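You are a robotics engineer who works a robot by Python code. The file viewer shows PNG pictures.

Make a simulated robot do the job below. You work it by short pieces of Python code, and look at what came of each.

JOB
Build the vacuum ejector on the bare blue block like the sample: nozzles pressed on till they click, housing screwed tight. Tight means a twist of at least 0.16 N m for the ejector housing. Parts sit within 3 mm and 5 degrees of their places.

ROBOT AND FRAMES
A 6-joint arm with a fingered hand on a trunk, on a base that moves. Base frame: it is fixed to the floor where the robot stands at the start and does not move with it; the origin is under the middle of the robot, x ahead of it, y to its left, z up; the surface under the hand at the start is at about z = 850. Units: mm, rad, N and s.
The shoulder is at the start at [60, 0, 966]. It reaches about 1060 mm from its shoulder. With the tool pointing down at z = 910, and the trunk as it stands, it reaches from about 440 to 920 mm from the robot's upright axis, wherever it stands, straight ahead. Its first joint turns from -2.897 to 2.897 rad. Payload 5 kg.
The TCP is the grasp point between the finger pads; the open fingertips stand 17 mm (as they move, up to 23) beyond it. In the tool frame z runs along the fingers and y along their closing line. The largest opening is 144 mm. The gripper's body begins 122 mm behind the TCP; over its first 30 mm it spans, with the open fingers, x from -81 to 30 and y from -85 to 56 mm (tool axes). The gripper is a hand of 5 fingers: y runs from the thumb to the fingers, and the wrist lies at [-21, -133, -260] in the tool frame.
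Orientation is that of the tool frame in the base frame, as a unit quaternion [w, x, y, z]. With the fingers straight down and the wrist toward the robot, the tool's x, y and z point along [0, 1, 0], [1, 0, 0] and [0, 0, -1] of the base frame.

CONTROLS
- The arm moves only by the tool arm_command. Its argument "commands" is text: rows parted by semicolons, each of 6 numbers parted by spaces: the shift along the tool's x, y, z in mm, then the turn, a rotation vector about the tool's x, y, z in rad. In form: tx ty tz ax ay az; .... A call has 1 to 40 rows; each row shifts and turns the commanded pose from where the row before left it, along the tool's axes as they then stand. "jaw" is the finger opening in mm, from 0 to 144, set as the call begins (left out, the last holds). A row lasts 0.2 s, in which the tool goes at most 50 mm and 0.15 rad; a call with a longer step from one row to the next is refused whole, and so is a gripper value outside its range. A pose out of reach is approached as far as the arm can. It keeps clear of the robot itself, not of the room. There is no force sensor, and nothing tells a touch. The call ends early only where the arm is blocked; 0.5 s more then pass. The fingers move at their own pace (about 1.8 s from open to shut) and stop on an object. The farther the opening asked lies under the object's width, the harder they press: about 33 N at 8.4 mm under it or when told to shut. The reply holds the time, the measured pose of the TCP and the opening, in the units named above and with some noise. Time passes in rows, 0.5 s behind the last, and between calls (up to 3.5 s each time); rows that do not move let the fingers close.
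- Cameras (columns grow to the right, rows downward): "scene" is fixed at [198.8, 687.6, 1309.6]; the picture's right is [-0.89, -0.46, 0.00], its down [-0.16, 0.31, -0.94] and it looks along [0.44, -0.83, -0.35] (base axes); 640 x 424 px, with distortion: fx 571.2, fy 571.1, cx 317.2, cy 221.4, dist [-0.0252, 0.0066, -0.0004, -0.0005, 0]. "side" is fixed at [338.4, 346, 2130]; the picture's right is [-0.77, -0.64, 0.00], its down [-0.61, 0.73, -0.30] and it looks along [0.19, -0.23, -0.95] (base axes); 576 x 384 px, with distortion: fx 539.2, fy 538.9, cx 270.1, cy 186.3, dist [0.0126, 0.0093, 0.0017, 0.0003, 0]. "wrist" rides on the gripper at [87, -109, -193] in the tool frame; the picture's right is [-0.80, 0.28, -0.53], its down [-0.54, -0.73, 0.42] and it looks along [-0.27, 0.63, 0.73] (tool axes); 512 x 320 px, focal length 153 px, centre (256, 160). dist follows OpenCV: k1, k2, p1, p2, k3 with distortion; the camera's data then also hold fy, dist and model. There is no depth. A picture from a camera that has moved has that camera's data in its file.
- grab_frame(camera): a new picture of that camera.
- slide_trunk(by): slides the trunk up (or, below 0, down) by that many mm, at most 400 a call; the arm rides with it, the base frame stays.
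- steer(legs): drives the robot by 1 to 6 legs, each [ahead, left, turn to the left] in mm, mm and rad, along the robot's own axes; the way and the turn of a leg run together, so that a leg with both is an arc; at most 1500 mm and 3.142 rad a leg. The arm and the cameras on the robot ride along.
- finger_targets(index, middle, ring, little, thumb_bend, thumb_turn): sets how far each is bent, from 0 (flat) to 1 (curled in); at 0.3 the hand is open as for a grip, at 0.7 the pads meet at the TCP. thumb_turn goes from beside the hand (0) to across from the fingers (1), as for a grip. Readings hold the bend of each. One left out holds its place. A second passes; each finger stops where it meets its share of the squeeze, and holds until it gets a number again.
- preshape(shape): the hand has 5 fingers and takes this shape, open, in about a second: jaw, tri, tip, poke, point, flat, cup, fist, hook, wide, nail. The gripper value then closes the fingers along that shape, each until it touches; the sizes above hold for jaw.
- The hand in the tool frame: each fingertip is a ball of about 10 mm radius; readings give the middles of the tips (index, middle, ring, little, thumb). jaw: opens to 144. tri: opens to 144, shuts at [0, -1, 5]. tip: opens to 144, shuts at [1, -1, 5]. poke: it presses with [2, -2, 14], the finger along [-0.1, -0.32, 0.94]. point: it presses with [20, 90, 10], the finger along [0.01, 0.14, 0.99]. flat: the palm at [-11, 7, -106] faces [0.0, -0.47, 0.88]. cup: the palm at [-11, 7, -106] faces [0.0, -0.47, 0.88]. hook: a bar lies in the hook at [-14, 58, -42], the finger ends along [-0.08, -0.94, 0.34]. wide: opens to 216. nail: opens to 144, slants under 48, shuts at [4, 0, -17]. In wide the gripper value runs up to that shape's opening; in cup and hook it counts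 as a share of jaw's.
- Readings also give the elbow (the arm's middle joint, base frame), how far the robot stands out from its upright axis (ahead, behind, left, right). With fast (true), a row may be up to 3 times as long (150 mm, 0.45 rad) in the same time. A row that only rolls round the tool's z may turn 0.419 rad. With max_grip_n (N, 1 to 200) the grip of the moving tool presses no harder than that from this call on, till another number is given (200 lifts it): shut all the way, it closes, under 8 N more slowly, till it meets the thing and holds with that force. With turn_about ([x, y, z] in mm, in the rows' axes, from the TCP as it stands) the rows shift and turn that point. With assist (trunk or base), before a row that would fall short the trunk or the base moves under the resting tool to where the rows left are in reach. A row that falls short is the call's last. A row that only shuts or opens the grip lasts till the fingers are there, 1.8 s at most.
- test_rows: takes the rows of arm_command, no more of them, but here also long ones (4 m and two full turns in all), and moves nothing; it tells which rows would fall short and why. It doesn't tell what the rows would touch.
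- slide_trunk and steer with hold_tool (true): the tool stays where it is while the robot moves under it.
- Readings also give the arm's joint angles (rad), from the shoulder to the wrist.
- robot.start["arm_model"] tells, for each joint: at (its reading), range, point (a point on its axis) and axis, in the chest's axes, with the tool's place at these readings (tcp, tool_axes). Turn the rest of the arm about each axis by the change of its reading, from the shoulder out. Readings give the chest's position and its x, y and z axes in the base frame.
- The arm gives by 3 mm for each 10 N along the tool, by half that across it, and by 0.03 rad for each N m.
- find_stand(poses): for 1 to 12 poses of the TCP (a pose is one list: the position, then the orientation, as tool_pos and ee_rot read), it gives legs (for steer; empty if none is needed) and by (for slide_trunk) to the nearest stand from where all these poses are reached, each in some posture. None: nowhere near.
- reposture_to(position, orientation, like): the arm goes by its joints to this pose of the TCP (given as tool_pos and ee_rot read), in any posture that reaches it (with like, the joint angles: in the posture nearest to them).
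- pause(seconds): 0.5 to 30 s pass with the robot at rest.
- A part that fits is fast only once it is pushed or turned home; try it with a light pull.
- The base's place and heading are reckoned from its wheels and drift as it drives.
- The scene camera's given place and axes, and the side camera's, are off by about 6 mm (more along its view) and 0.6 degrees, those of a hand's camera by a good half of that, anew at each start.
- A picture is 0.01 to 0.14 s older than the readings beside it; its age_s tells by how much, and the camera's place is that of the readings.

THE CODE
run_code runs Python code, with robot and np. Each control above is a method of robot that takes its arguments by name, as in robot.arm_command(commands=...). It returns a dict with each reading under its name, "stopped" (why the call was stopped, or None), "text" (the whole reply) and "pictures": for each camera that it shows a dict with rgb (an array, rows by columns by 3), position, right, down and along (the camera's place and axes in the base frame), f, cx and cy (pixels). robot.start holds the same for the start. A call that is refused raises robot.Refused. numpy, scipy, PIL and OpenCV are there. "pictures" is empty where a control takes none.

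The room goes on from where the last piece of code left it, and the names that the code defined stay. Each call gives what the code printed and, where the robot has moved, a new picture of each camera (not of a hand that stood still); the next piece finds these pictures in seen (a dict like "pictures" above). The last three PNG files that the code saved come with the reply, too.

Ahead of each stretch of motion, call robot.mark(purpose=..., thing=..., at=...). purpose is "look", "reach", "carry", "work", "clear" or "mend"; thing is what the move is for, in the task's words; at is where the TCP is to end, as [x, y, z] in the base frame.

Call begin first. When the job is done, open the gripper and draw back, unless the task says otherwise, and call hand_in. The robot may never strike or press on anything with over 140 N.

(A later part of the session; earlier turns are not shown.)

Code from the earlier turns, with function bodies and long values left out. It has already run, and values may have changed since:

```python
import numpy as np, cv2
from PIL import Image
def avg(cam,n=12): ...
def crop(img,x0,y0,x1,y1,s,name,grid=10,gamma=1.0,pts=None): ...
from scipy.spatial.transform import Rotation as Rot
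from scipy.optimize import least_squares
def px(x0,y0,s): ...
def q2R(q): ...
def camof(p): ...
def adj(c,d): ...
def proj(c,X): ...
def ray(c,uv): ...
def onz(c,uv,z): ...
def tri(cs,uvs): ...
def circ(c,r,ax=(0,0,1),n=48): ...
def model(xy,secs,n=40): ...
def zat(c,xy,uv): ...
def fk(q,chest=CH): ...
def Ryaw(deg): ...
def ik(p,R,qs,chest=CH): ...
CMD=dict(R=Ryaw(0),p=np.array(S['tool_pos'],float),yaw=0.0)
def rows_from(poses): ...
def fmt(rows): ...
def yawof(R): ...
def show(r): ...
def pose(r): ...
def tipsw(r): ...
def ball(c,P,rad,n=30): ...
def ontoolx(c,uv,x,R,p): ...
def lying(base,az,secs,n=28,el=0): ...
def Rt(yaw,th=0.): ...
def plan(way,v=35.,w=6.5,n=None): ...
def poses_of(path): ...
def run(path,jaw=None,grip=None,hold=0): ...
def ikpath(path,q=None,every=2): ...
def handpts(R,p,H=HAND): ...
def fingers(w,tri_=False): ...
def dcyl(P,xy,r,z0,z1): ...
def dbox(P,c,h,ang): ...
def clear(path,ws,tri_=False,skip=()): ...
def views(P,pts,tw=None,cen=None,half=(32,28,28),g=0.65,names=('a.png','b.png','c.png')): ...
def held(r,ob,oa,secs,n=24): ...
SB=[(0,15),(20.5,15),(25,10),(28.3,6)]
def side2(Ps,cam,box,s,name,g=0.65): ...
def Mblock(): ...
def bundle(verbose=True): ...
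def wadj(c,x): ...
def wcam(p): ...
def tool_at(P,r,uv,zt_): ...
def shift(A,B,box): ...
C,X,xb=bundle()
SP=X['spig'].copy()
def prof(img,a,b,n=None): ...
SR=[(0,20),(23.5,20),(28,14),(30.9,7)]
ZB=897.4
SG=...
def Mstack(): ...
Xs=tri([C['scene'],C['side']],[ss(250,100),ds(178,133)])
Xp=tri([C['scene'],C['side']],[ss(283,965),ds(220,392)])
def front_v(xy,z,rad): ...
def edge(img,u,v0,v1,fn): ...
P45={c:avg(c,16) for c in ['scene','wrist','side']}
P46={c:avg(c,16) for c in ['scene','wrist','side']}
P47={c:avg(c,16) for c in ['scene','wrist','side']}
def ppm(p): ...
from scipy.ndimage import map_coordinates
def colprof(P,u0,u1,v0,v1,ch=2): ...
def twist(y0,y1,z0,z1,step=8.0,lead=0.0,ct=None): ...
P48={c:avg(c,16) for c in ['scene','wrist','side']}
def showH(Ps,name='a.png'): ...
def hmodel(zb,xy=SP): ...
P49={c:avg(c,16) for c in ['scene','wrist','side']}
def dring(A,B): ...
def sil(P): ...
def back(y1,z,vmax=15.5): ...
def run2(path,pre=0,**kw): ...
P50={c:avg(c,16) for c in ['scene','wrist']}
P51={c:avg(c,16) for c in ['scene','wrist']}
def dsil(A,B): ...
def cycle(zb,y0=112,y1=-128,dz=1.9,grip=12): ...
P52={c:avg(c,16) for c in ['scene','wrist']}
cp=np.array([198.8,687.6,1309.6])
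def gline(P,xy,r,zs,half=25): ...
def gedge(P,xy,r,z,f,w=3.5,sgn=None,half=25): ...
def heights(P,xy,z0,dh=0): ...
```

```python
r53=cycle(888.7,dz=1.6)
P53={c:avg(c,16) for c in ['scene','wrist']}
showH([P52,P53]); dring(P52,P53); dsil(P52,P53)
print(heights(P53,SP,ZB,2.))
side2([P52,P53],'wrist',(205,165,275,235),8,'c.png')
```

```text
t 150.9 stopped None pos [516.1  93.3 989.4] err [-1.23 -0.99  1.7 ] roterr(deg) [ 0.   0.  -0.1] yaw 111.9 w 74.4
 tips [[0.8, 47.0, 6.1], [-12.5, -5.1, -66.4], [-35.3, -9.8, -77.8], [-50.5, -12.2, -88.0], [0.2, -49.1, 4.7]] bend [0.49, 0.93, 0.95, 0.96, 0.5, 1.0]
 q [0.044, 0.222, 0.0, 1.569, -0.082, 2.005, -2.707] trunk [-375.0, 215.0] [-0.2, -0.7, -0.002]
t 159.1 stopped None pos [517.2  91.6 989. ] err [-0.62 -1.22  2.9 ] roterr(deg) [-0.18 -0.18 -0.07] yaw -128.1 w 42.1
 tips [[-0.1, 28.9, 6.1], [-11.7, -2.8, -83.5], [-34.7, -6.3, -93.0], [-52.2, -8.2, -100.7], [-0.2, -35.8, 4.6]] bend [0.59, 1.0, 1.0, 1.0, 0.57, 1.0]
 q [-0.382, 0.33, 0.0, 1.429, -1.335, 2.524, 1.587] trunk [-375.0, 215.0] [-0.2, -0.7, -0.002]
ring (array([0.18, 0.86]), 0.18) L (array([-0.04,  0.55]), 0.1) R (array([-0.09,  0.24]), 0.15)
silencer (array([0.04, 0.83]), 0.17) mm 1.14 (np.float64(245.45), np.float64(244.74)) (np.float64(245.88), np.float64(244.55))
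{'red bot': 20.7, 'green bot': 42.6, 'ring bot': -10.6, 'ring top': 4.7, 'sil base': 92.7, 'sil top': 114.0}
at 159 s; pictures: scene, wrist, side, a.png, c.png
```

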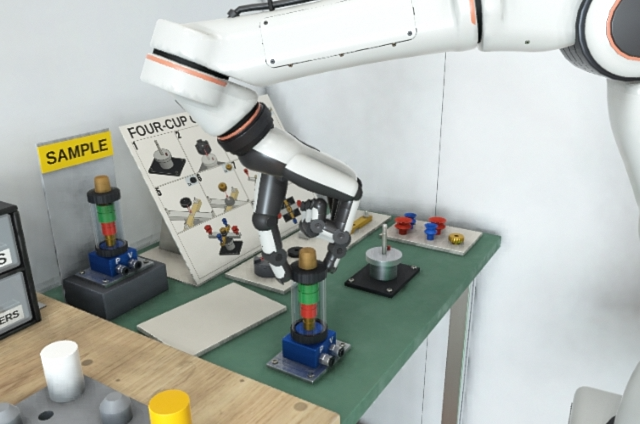

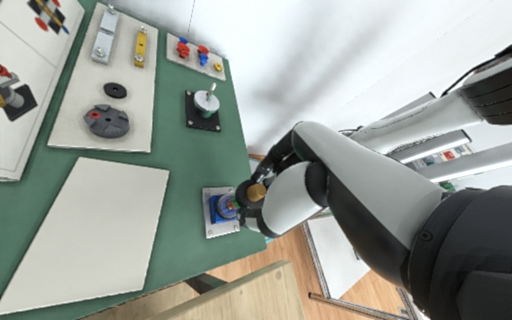

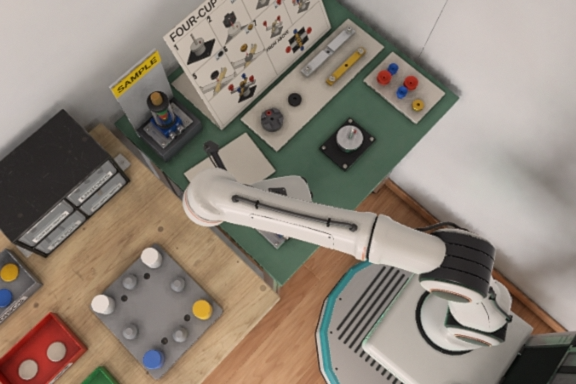

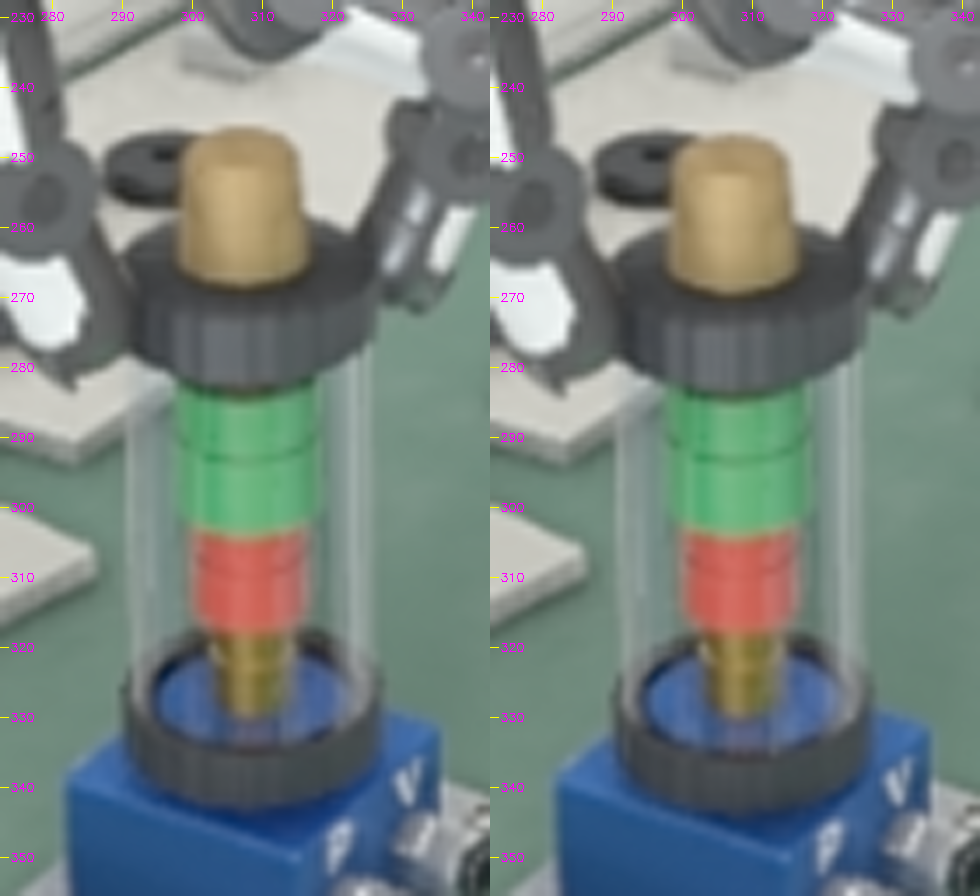

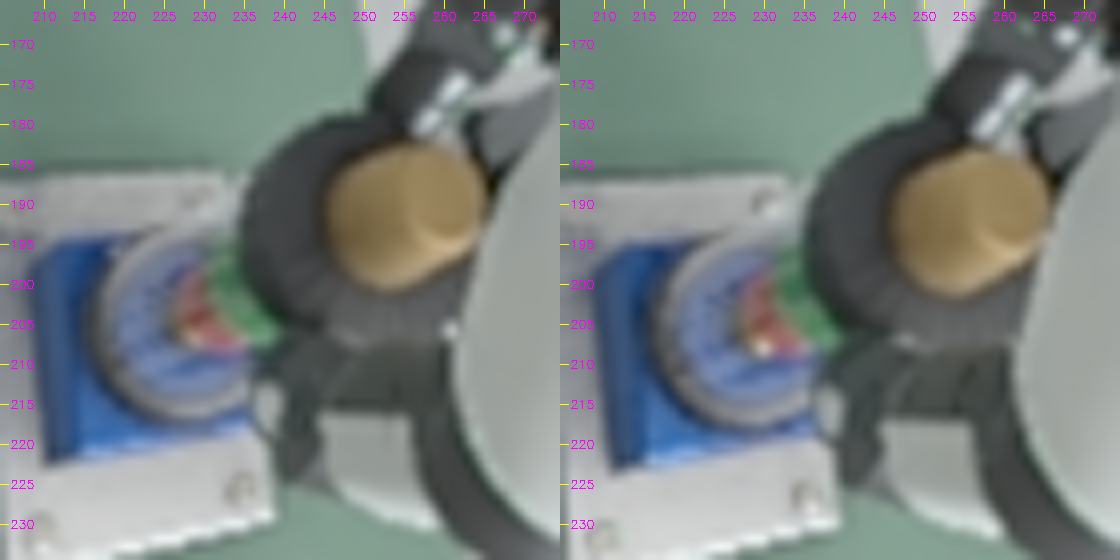

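```python
AX=np.array([518.3,94.2]); cen_t=np.array([-0.2,-0.8,0])
r54=cycle(887.2,y0=112,y1=-4,dz=0.7)
P54={c:avg(c,16) for c in ['scene','wrist']}
showH([P53,P54]); dring(P53,P54); dsil(P53,P54)
print(heights(P54,SP,ZB,1.5))
side2([P48,P54],'wrist',(205,165,275,235),8,'c.png')
```

```text
t 165.1 stopped None pos [515.9  94.1 990.5] err [-1.91 -0.77  4.3 ] roterr(deg) [-0.2  -0.16 -0.32] yaw 111.7 w 73.8
 tips [[0.3, 47.1, 5.8], [-13.1, -5.4, -67.3], [-34.7, -9.9, -78.0], [-50.8, -11.9, -88.2], [-0.1, -49.0, 4.3]] bend [0.49, 0.93, 0.95, 0.96, 0.49, 1.0]
 q [0.042, 0.22, 0.0, 1.571, -0.08, 2.0, -2.702] trunk [-375.0, 215.0] [-0.2, -0.7, -0.002]
t 170.4 stopped None pos [517.1  95.9 989.7] err [-2.01  1.56  4.2 ] roterr(deg) [ 0.4  -0.26 -0.54] yaw -4.5 w 43.1
 tips [[-0.6, 32.1, 5.6], [-12.1, -2.8, -84.8], [-35.9, -5.7, -92.8], [-51.8, -7.9, -100.3], [1.6, -32.1, 4.0]] bend [0.57, 1.0, 1.0, 1.0, 0.58, 1.0]
 q [-0.248, -0.323, 0.0, 2.147, -0.506, 0.831, 0.271] trunk [-375.0, 215.0] [-0.2, -0.7, -0.002]
ring (array([-0.05,  0.25]), 0.17) L (array([0.04, 0.01]), 0.13) R (array([-0.02,  0.07]), 0.09)
silencer (array([-0.02,  0.27]), 0.15) mm 0.37 (np.float64(245.88), np.float64(244.55)) (np.float64(246.04), np.float64(244.41))
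{'red bot': 20.8, 'green bot': 42.6, 'ring bot': -11.2, 'ring top': 3.5, 'sil base': 92.0, 'sil top': 113.3}
at 170 s; pictures: scene, wrist, side, a.png, c.png
```

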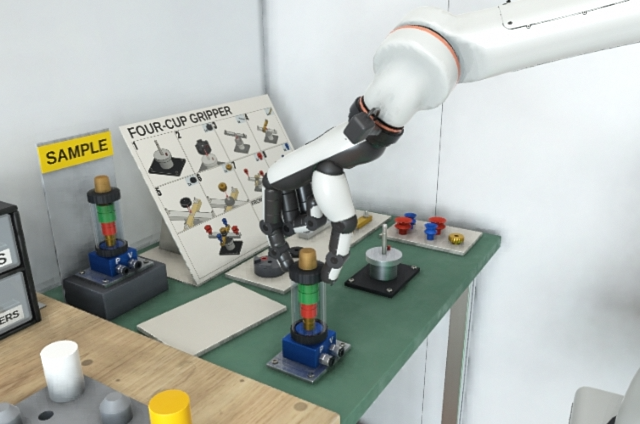

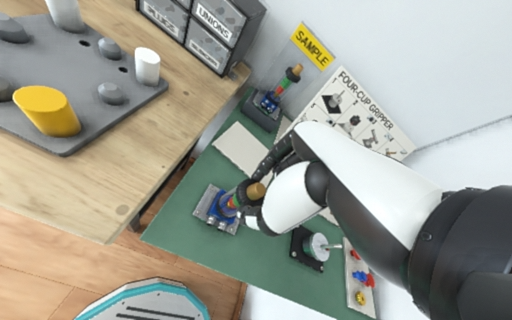

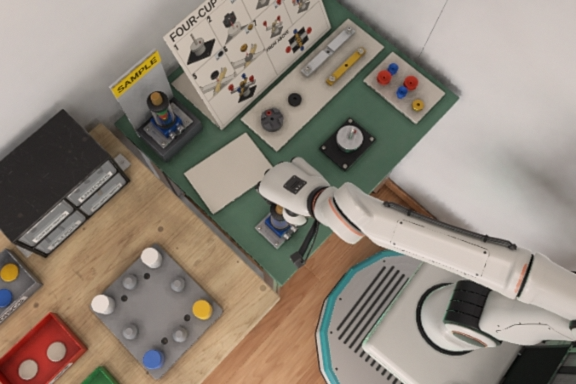

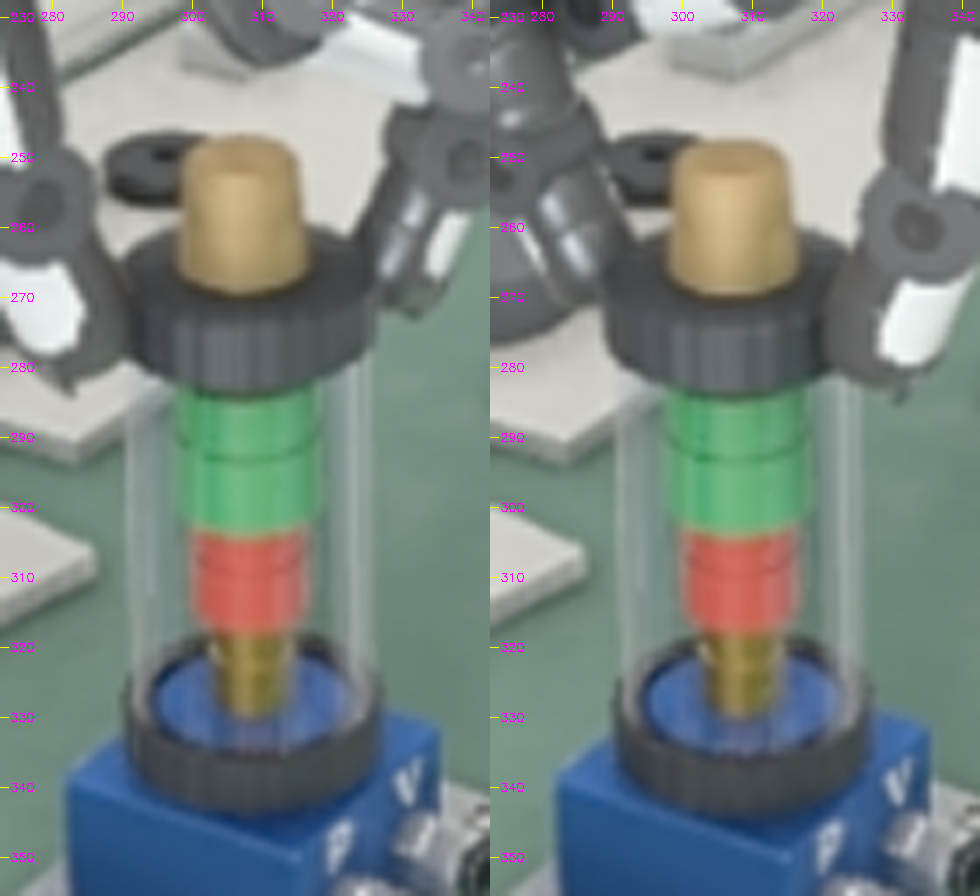

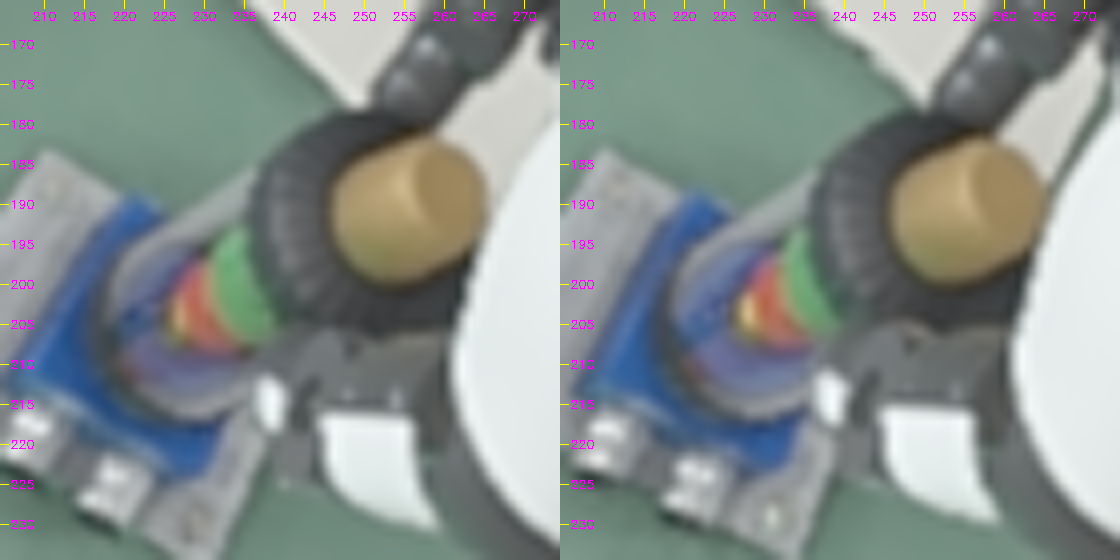

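```python
p=twist(-4,-58,CMD['p'][2],CMD['p'][2]-0.6,step=7)
robot.mark(purpose="work", thing="ejector housing", at=[518,95,989])
r55=run2(p)
P55={c:avg(c,16) for c in ['scene','wrist']}
showH([P54,P55]); dring(P54,P55); dsil(P54,P55)
print(heights(P55,SP,ZB,1.))
side2([P54,P55],'wrist',(205,165,275,235),8,'c.png')
side2([P54,P55],'scene',(285,262,330,290),12,'b.png',g=0.5)
```

```text
t 172.8 stopped None pos [520.3  93.9 990. ] err [1.41 0.27 5.1 ] roterr(deg) [ 0.02 -0.47 -0.06] yaw -58.1 w 43.6
 tips [[2.7, 30.2, 6.8], [-12.1, -2.8, -84.8], [-35.9, -5.7, -92.8], [-51.8, -7.9, -100.3], [-1.5, -32.6, 4.2]] bend [0.58, 1.0, 1.0, 1.0, 0.58, 1.0]
 q [-0.487, -0.082, 0.0, 1.925, -1.133, 1.557, 1.23] trunk [-375.0, 215.0] [-0.2, -0.7, -0.002]
ring (array([0.03, 0.1 ]), 0.14) L (array([0.  , 0.07]), 0.1) R (array([-0., -0.]), 0.09)
silencer (array([-2.51,  1.57]), 0.85) mm 2.17 (np.float64(246.04), np.float64(244.41)) (np.float64(236.0), np.float64(241.13))
{'red bot': 20.7, 'green bot': 42.6, 'ring bot': -11.4, 'ring top': 3.0, 'sil base': 87.8, 'sil top': 116.6}
at 173 s; pictures: scene, wrist, side, a.png, c.png, b.png
```

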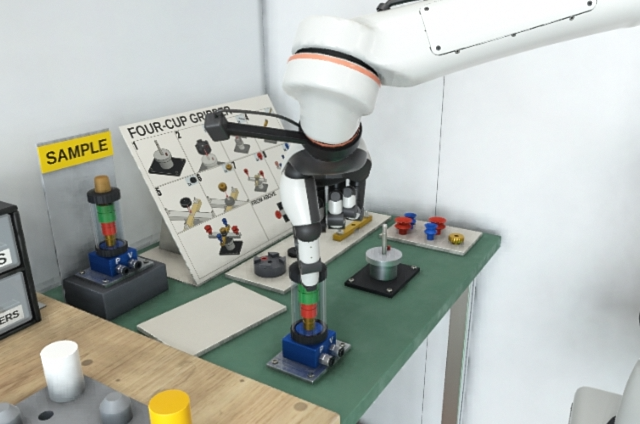

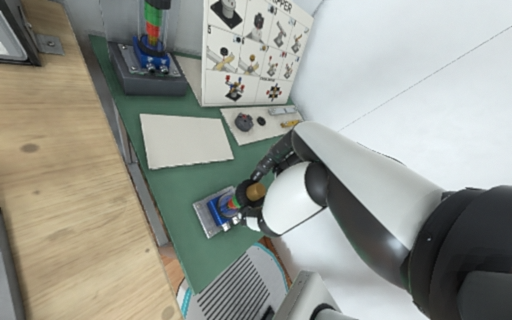

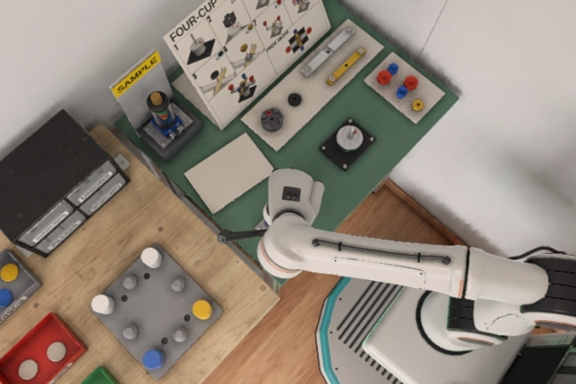

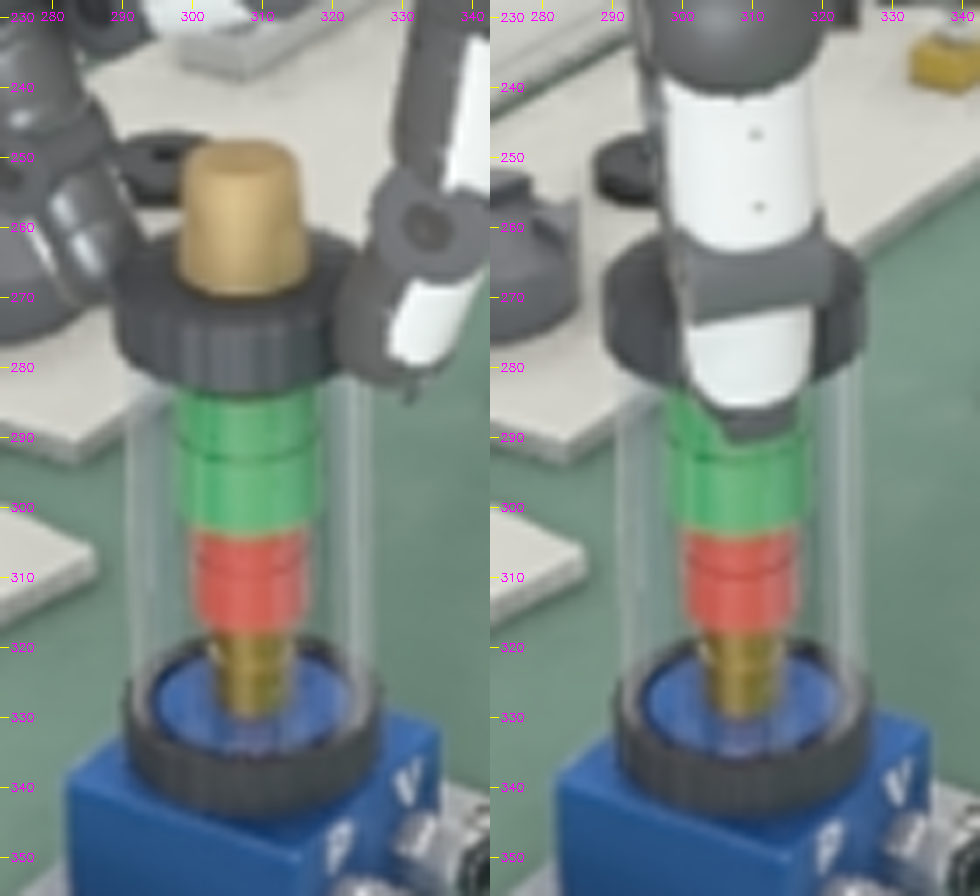

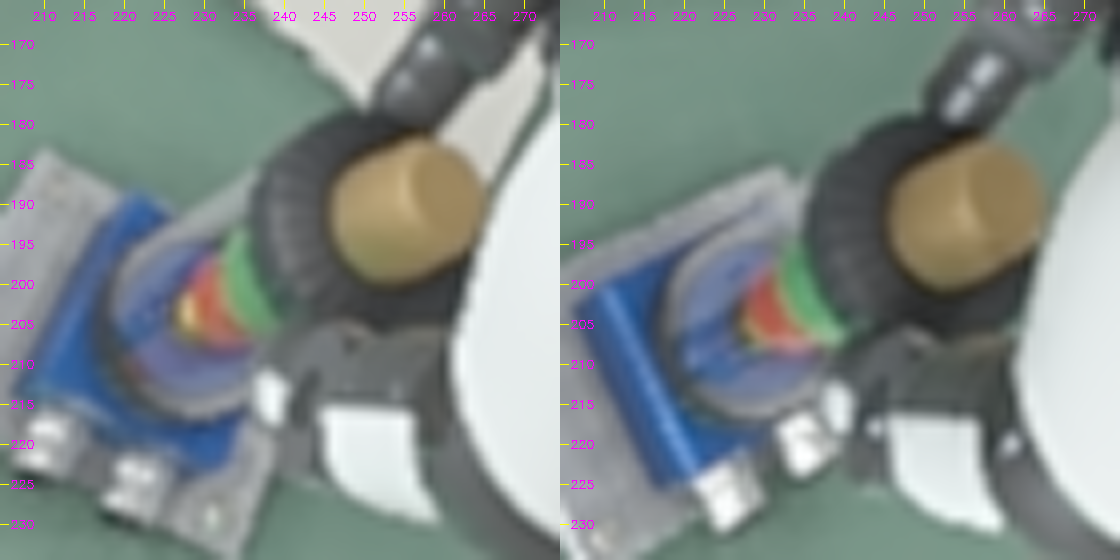

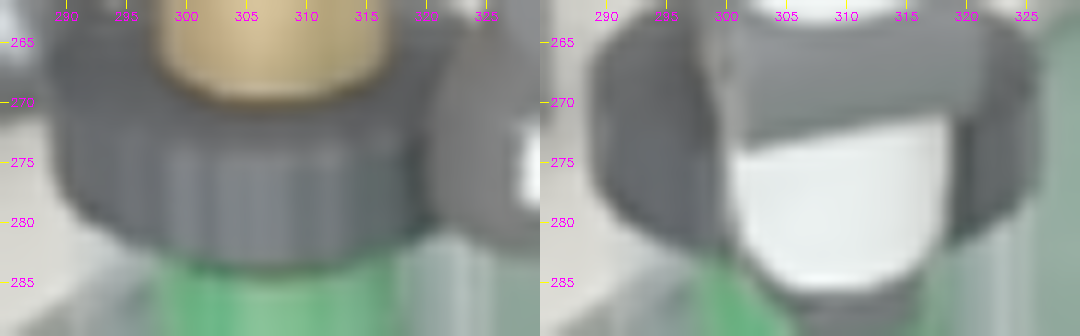

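```python
def unwrap(P,z0,z1,r=24.3,A=np.arange(-65,65.1,0.5)):
    d=cp[:2]-SP[:2]; a0=np.arctan2(d[1],d[0]); im=P['scene']['rgb'].astype(float).mean(2); out=[]
    for z in np.linspace(z1,z0,9):
        a=a0+np.radians(A); uv=proj(C['scene'],np.c_[SP[0]+r*np.cos(a),SP[1]+r*np.sin(a),np.full(len(a),z)])
        out.append(map_coordinates(im,[uv[:,1],uv[:,0]],order=3))
    return A,np.array(out)
from scipy.ndimage import gaussian_filter1d
def knurl(P,z0,z1):
    A,U=unwrap(P,z0,z1); s=U.mean(0); s=s/gaussian_filter1d(s,16)-1; return A,s
def spec(A,s,Ns=range(14,50)):
    w=np.hanning(len(A))**0.7; return {N:np.sum(w*s*np.exp(-1j*N*np.radians(A)))/w.sum()*2 for N in Ns}
rows=[]
for n,P,zb in (('48',P48,892.5),('49',P49,891.9),('50',P50,891.9),('51',P51,890.6),('52',P52,889.3),('53',P53,888),('54',P54,887.2),('55',P55,887)):
    A,s=knurl(P,zb+2.5,zb+8.5); S_=spec(A,s); N=max(S_,key=lambda k:abs(S_[k])); print(n,N,round(abs(S_[N]),3),[(k,round(abs(S_[k]),3),round(-np.degrees(np.angle(S_[k]))/k,1)) for k in (N-1,N,N+1) if k in S_])
    rows.append(np.tile(np.clip(128+s*1200,0,255),(14,1)));rows.append(np.zeros((2,len(s))))
Image.fromarray(cv2.resize(np.vstack(rows).astype(np.uint8),None,fx=4,fy=4)).save('a.png')
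```

```text
48 19 0.027 [(18, np.float64(0.024), np.float64(2.4)), (19, np.float64(0.027), np.float64(1.4)), (20, np.float64(0.026), np.float64(0.7))]
49 20 0.027 [(19, np.float64(0.027), np.float64(6.6)), (20, np.float64(0.027), np.float64(5.4)), (21, np.float64(0.023), np.float64(4.4))]
50 20 0.027 [(19, np.float64(0.026), np.float64(6.4)), (20, np.float64(0.027), np.float64(5.3)), (21, np.float64(0.023), np.float64(4.5))]
51 20 0.027 [(19, np.float64(0.026), np.float64(6.0)), (20, np.float64(0.027), np.float64(5.1)), (21, np.float64(0.024), np.float64(4.3))]
52 20 0.029 [(19, np.float64(0.027), np.float64(-8.9)), (20, np.float64(0.029), np.float64(8.9)), (21, np.float64(0.025), np.float64(7.8))]
53 20 0.024 [(19, np.float64(0.023), np.float64(-8.5)), (20, np.float64(0.024), np.float64(-8.7)), (21, np.float64(0.021), np.float64(8.3))]
54 20 0.027 [(19, np.float64(0.025), np.float64(-4.1)), (20, np.float64(0.027), np.float64(-4.4)), (21, np.float64(0.022), np.float64(-4.7))]
55 19 0.025 [(18, np.float64(0.021), np.float64(-7.7)), (19, np.float64(0.025), np.float64(-8.1)), (20, np.float64(0.024), np.float64(-8.3))]
at 173 s; pictures: a.png
```

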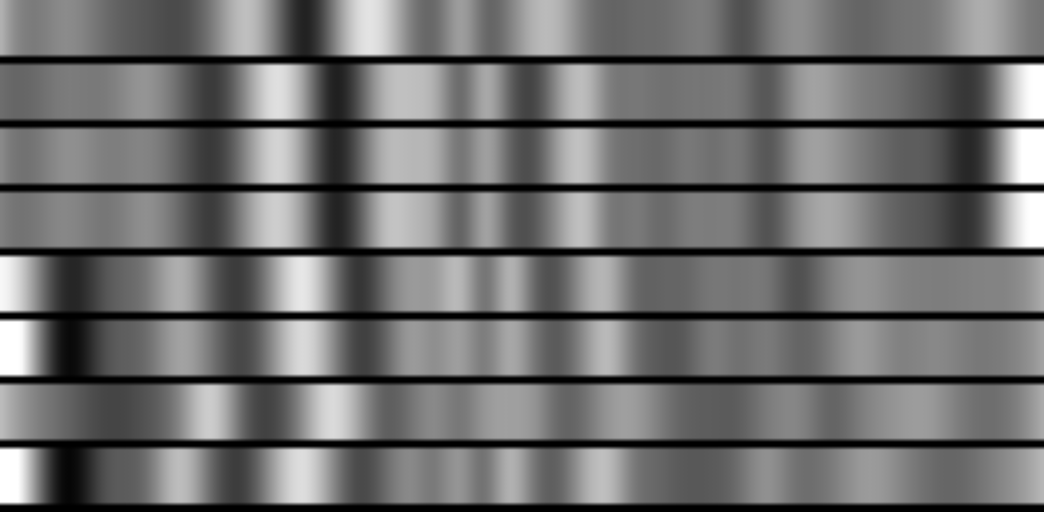

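```python
p=twist(-58,-80,CMD['p'][2],CMD['p'][2]-0.4,step=6)
robot.mark(purpose="work", thing="ejector housing", at=[519,94,989])
r56=run2(p)
P56={c:avg(c,24) for c in ['scene','wrist']}
def kn(Ps):
    rows=[]
    for P in Ps:
        A,s=knurl(P,889.3,895.3); S_=spec(A,s); print([(k,round(float(abs(S_[k])),3),round(float(-np.degrees(np.angle(S_[k]))/k),1)) for k in (20,24)])
        rows.append(np.tile(np.clip(128+s*1200,0,255),(14,1)));rows.append(np.zeros((2,len(s))))
    Image.fromarray(cv2.resize(np.vstack(rows).astype(np.uint8),None,fx=4,fy=4)).save('b.png')
kn([P53,P54,P55,P56])
showH([P55,P56]); dring(P55,P56)
print(heights(P56,SP,ZB,1.))
side2([P55,P56],'wrist',(205,165,275,235),8,'c.png')
```

```text
t 174.3 stopped None pos [518.9  93.3 989.7] err [ 0.26 -0.15  5.2 ] roterr(deg) [-0.32 -0.26  0.55] yaw -79.4 w 43.7
 tips [[0.9, 30.1, 5.8], [-12.1, -2.8, -84.8], [-35.9, -5.7, -92.8], [-51.8, -7.9, -100.3], [-1.7, -34.1, 3.5]] bend [0.58, 1.0, 1.0, 1.0, 0.58, 1.0]
 q [-0.492, 0.058, 0.0, 1.773, -1.211, 1.868, 1.381] trunk [-375.0, 215.0] [-0.2, -0.7, -0.002]
[(20, 0.025, -8.6), (24, 0.008, 0.2)]
[(20, 0.026, -4.4), (24, 0.008, 4.6)]
[(20, 0.024, -8.3), (24, 0.012, 0.5)]
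[(20, 0.02, 7.7), (24, 0.012, 0.4)]
ring (array([-0.03, -0.05]), 0.16) L (array([0.01, 0.09]), 0.11) R (array([-0.01,  0.06]), 0.07)
{'red bot': 20.8, 'green bot': 42.6, 'ring bot': -11.4, 'ring top': 3.3, 'sil base': 91.9, 'sil top': 113.6}
at 174 s; pictures: scene, wrist, side, b.png, a.png, c.png
```

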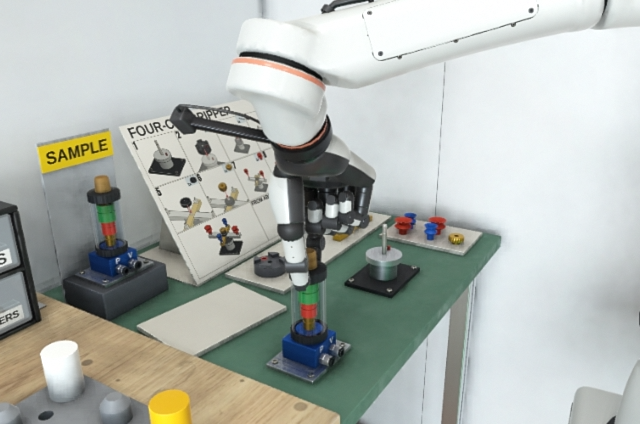

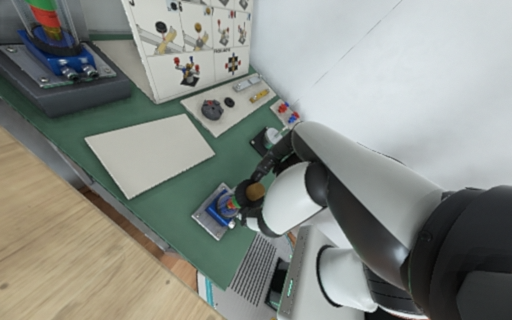

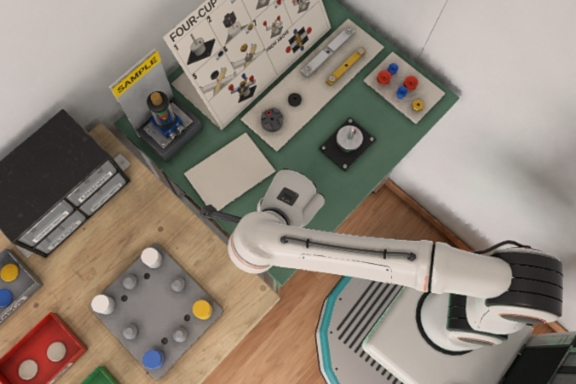

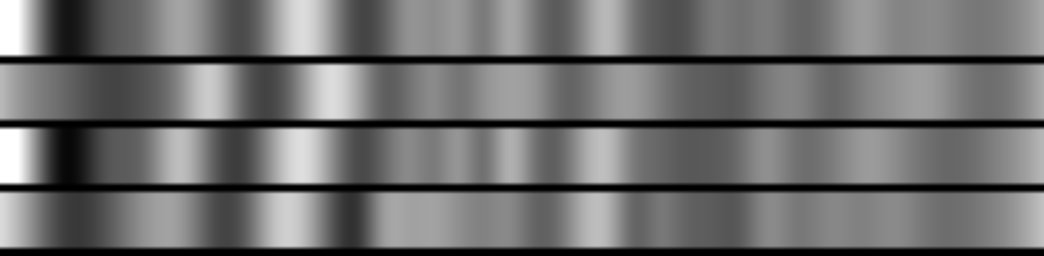

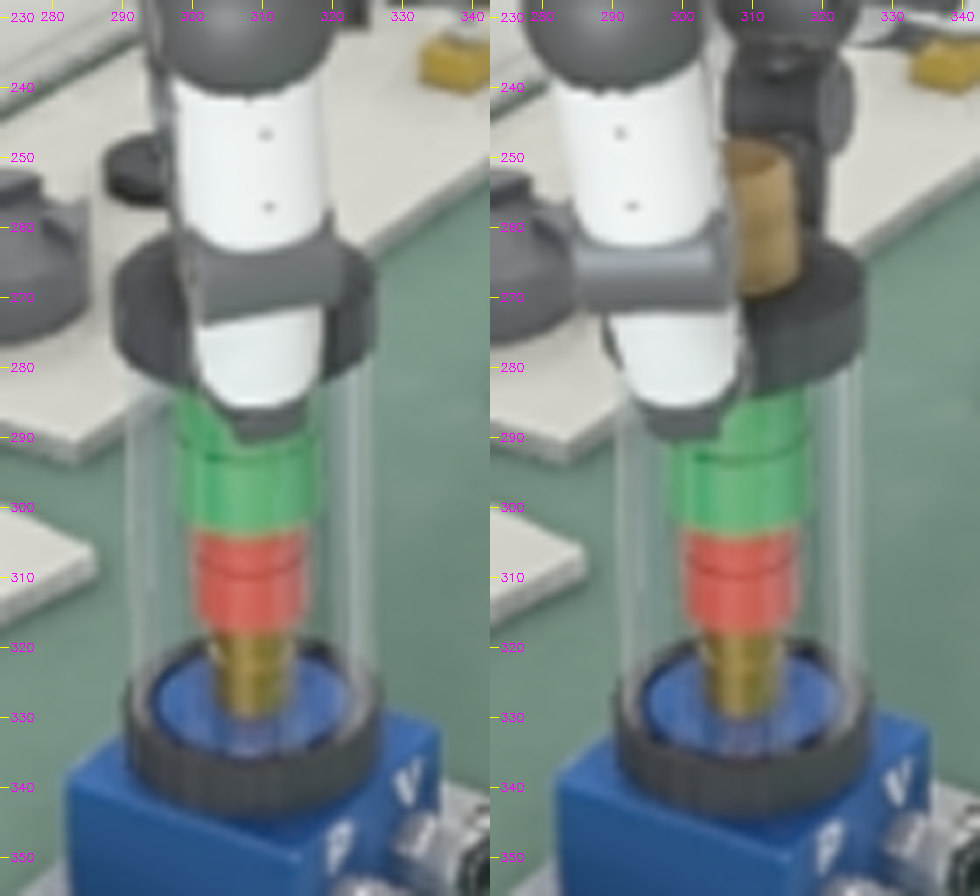

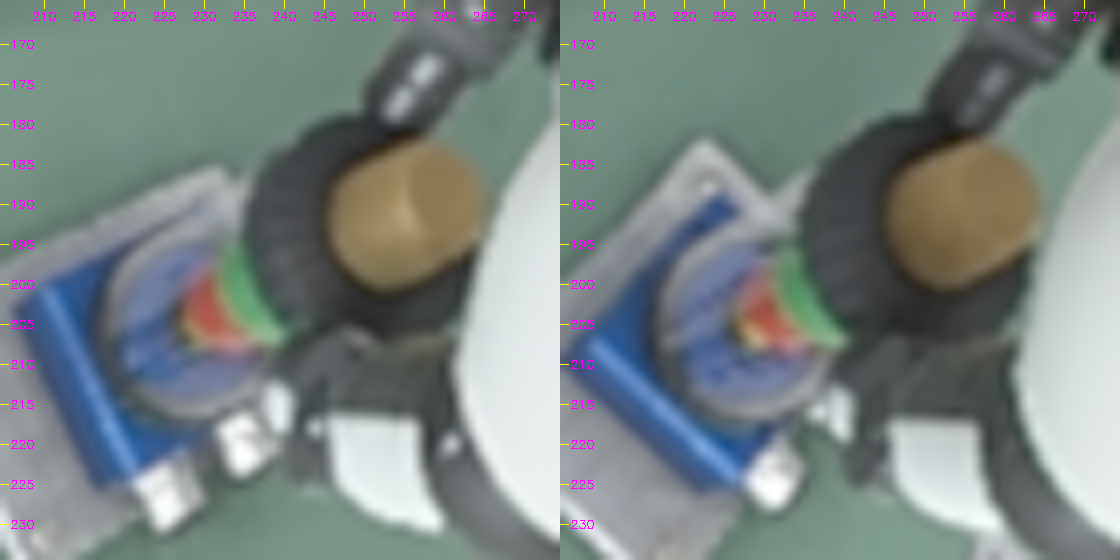

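```python
def unwrap2(P,xy,z0,z1,r=24.3,A=np.arange(-60,60.1,0.5),n=9):
    d=cp[:2]-np.array(xy[:2]); a0=np.arctan2(d[1],d[0]); im=P['scene']['rgb'].astype(float).mean(2); out=[]
    for z in np.linspace(z1,z0,n):
        a=a0+np.radians(A); uv=proj(C['scene'],np.c_[xy[0]+r*np.cos(a),xy[1]+r*np.sin(a),np.full(len(a),z)])
        out.append(map_coordinates(im,[uv[:,1],uv[:,0]],order=3))
    return A,np.array(out)
items=[('45 ring',P45,(520,92.5),982),('46 ring',P46,(518.1,93.1),904.8),('47 ring',P47,(518.1,93.1),896),('48 ring',P48,SP,892.5),('49 ring',P49,SP,891.9),('51 ring',P51,SP,890.6),('52 ring',P52,SP,889.3),('53 ring',P53,SP,888),('54 ring',P54,SP,887.2),('55 ring',P55,SP,887),('56 ring',P56,SP,887),
('48 cap',P48,SP,982),('49 cap',P49,SP,981.4),('51 cap',P51,SP,980.1),('52 cap',P52,SP,978.8),('53 cap',P53,SP,977.5),('54 cap',P54,SP,976.7)]
rows=[]
for n,P,xy,zb in items:
    A,U=unwrap2(P,xy,zb+2.2,zb+8.8); s=U.mean(0); s=s/gaussian_filter1d(s,24)-1
    im=cv2.resize(np.tile(np.clip(128+s*1100,0,255),(12,1)).astype(np.uint8),None,fx=4,fy=4); im=cv2.cvtColor(im,cv2.COLOR_GRAY2RGB)
    cv2.putText(im,n,(2,16),0,0.5,(255,0,255),1)
    for a in range(-60,61,10): cv2.line(im,(int((a+60)*8+2),42),(int((a+60)*8+2),47),(255,255,0),1)
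    rows.append(im)
Image.fromarray(np.vstack(rows)).save('a.png')
```

```text
at 174 s; pictures: a.png
```

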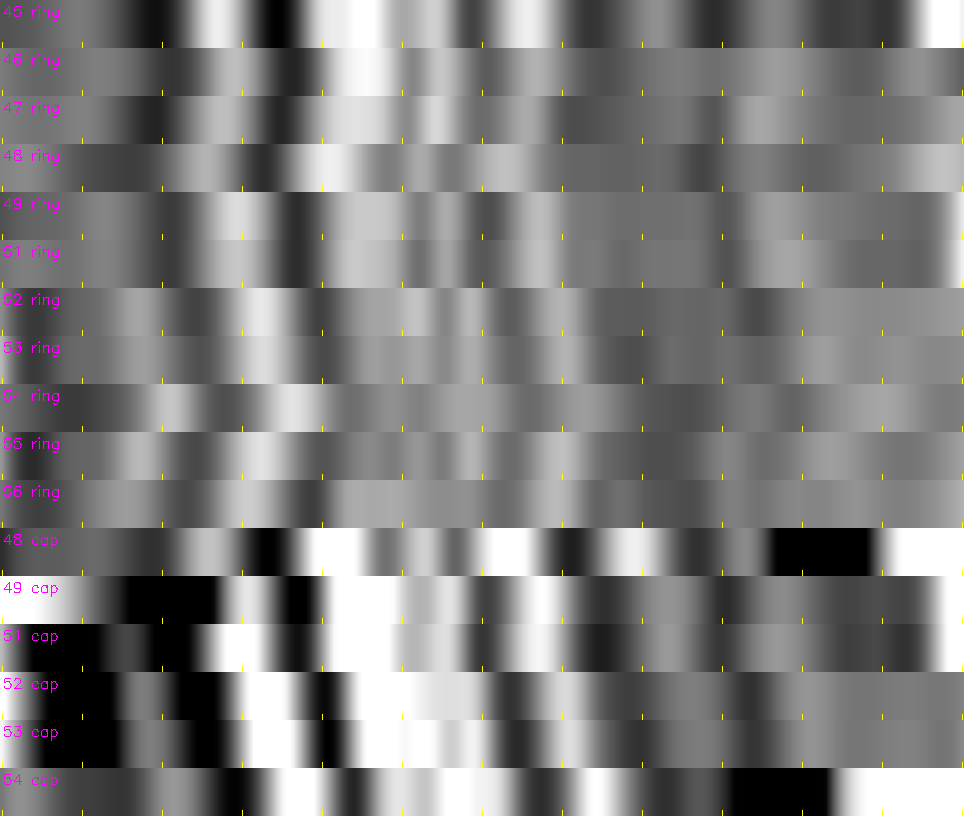

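```python
p=twist(-80,-104,CMD['p'][2],CMD['p'][2]-0.3,step=6)
robot.mark(purpose="work", thing="ejector housing", at=[519,93,989])
r57=run2(p,pre=1,jaw=0,max_grip_n=18)
P57={c:avg(c,24) for c in ['scene','wrist']}
kn([P54,P55,P56,P57])
showH([P56,P57]); dring(P56,P57)
print(heights(P57,SP,ZB,1.))
side2([P56,P57],'wrist',(205,165,275,235),8,'c.png')
```

```text
t 176.2 stopped None pos [514.3  92.8 987.6] err [-4.   -0.58  3.4 ] roterr(deg) [-0.04 -0.34  1.03] yaw -103.0 w 39.9
 tips [[0.9, 28.9, 5.2], [-12.1, -2.8, -84.8], [-35.9, -5.7, -92.8], [-51.8, -7.9, -100.3], [-4.9, -32.6, 4.3]] bend [0.59, 1.0, 1.0, 1.0, 0.6, 1.0]
 q [-0.456, 0.194, 0.0, 1.611, -1.264, 2.182, 1.503] trunk [-375.0, 215.0] [-0.4, -0.7, -0.002]
[(20, 0.026, -4.4), (24, 0.008, 4.6)]
[(20, 0.024, -8.3), (24, 0.012, 0.5)]
[(20, 0.02, 7.7), (24, 0.012, 0.4)]
[(20, 0.025, 3.0), (24, 0.006, -6.4)]
ring (array([0.06, 0.03]), 0.1) L (array([-0.02,  0.36]), 0.11) R (array([-0.08, -0.13]), 0.09)
{'red bot': 20.7, 'green bot': 42.6, 'ring bot': -11.4, 'ring top': 3.3, 'sil base': 91.7, 'sil top': 113.0}
at 176 s; pictures: scene, wrist, side, b.png, a.png, c.png
```

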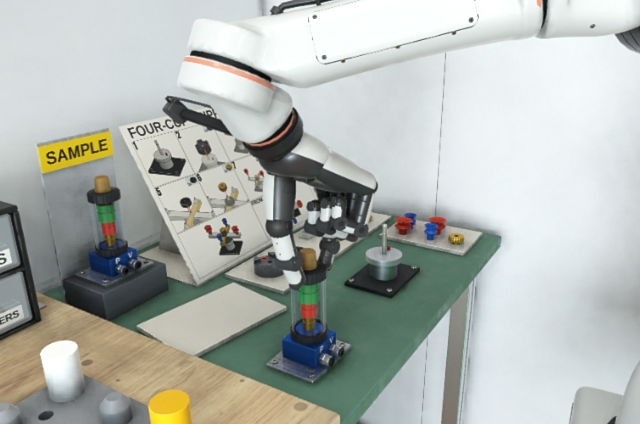

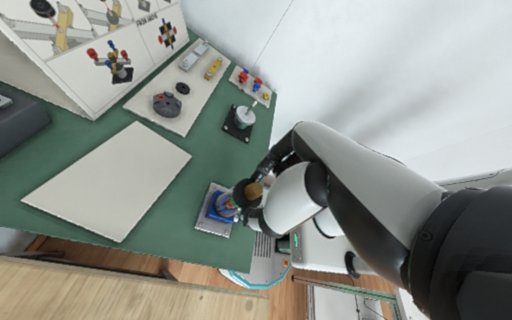

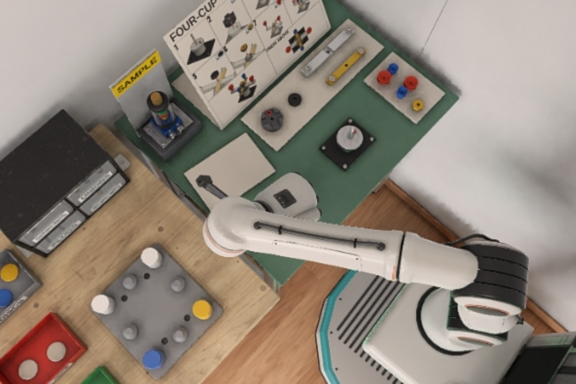

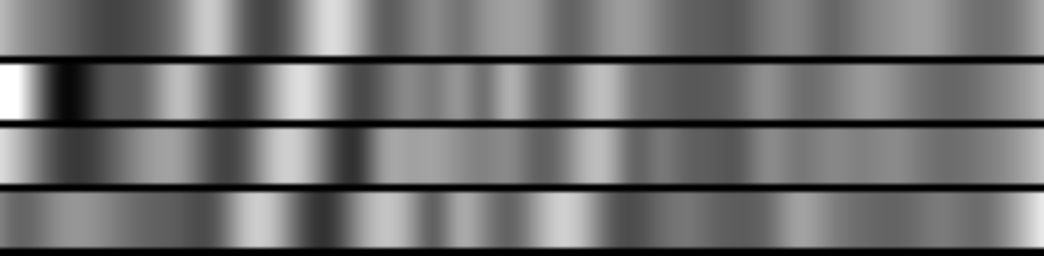

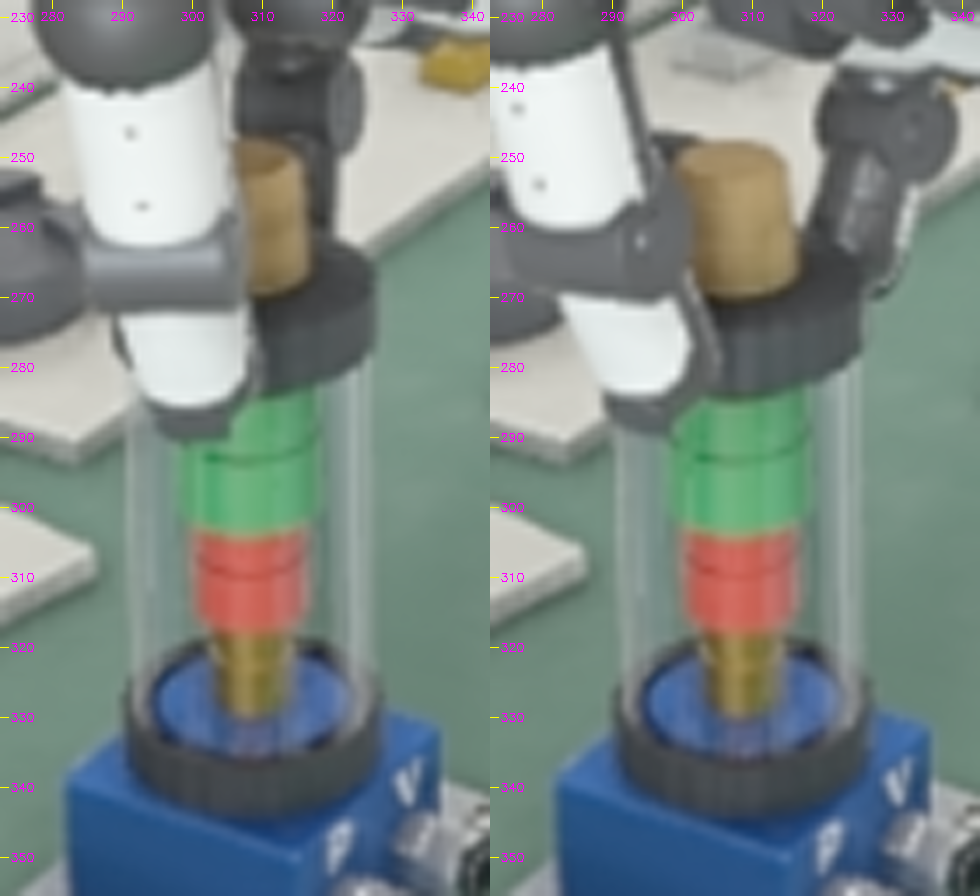

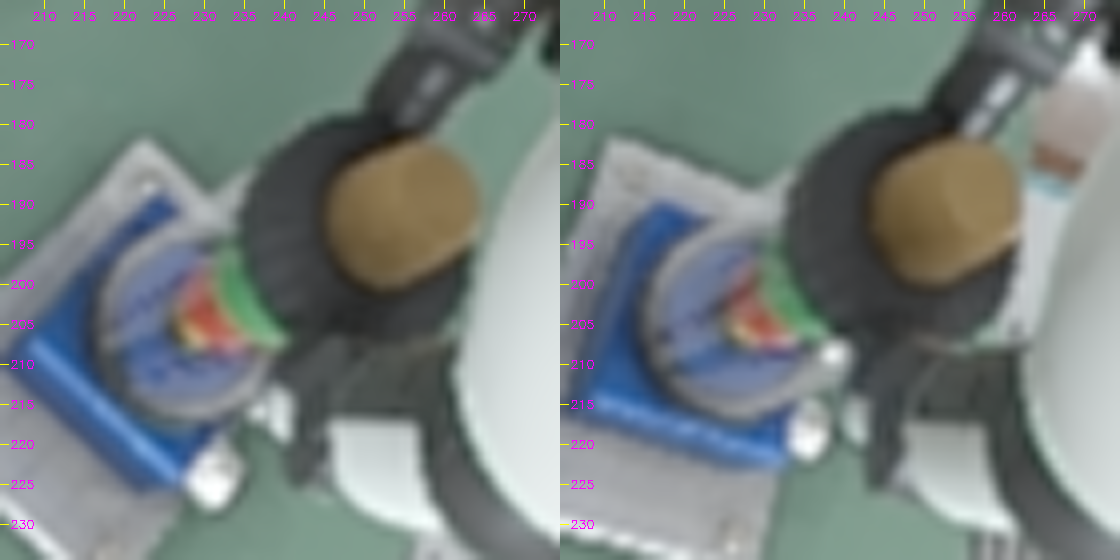

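```python
robot.mark(purpose="clear", thing="ejector housing", at=[516,93,988])
r58=robot.arm_command(commands="0 0 0 0 0 0",jaw=80); show(r58)
P58={c:avg(c,24) for c in ['scene','wrist']}
kn([P56,P57,P58])
showH([P57,P58]); dring(P57,P58)
print(heights(P58,SP,ZB,1.))
# hand rotation between the two wrist pictures, from far and near features
ga=cv2.cvtColor(P57['wrist']['rgb'].astype(np.uint8),cv2.COLOR_RGB2GRAY); gb=cv2.cvtColor(P58['wrist']['rgb'].astype(np.uint8),cv2.COLOR_RGB2GRAY)
mask=np.full(ga.shape,255,np.uint8); cv2.fillPoly(mask,[np.array([[225,175],[290,110],[340,110],[440,180],[512,170],[512,320],[390,320],[380,285],[300,275],[230,245]])],0)
pa=cv2.goodFeaturesToTrack(ga,200,0.02,6,mask=mask); pb,st,er=cv2.calcOpticalFlowPyrLK(ga,gb,pa,None,winSize=(13,13),maxLevel=2)
pa=pa[st[:,0]==1,0];pb=pb[st[:,0]==1,0]
w=P57['wrist']; Rc=np.array([w['right'],w['down'],w['along']]).T; 
def bear(p): 
    b=np.c_[(p[:,0]-w['cx'])/w['f'],(p[:,1]-w['cy'])/w['f'],np.ones(len(p))]; return b/np.linalg.norm(b,axis=1)[:,None]
Ba=bear(pa)@Rc.T; c0=np.array(w['position'],float)
# features on the green table plane only
t=(852-c0[2])/Ba[:,2]; X=c0+Ba*t[:,None]
ok=(Ba[:,2]<0)&(X[:,0]>440)&(X[:,0]<850)&(X[:,1]>-330)&(X[:,1]<170)
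print(len(pa),ok.sum())
tcp=np.array(r57['tool_pos'])
def res(x,X=X[ok],pb=pb[ok]):
    Rr=Rot.from_rotvec(x[:3]).as_matrix(); c=tcp+Rr@(c0-tcp)+x[3:]; q=(X-c)@(Rr@Rc)
    return (np.c_[q[:,0]/q[:,2]*w['f']+w['cx'],q[:,1]/q[:,2]*w['f']+w['cy']]-pb).ravel()
s=least_squares(res,np.zeros(6),loss='soft_l1',f_scale=0.15,x_scale=[.01]*3+[1]*3); print('turn deg',np.degrees(s.x[:3]).round(2),'shift',s.x[3:].round(1),'rms',np.std(s.fun).round(2))
```

```text
t 177.9 stopped None pos [516.6  94.4 988.2] err [-1.7   1.02  4.  ] roterr(deg) [ 0.11 -0.01  0.11] yaw -103.9 w 79.5
 tips [[0.2, 49.9, 6.4], [-12.1, -5.7, -67.4], [-34.5, -9.6, -78.4], [-52.3, -11.7, -87.8], [0.1, -52.0, 4.3]] bend [0.47, 0.93, 0.95, 0.96, 0.48, 1.0]
 q [-0.452, 0.204, 0.0, 1.597, -1.265, 2.201, 1.501] trunk [-375.0, 215.0] [-0.2, -0.7, -0.002]
[(20, 0.02, 7.7), (24, 0.012, 0.4)]
[(20, 0.025, 3.0), (24, 0.006, -6.4)]
[(20, 0.018, 3.2), (24, 0.009, -4.4)]
ring (array([-0.08,  0.  ]), 0.12) L (array([ 0.01, -0.01]), 0.04) R (array([0.03, 0.04]), 0.05)
{'red bot': 20.8, 'green bot': 42.6, 'ring bot': -11.5, 'ring top': 3.0, 'sil base': 91.6, 'sil top': 113.0}
197 75
turn deg [ 0.1   0.17 -1.12] shift [ 0.8  0.7 -1.6] rms 1.22
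at 178 s; pictures: scene, wrist, side, b.png, a.png
```

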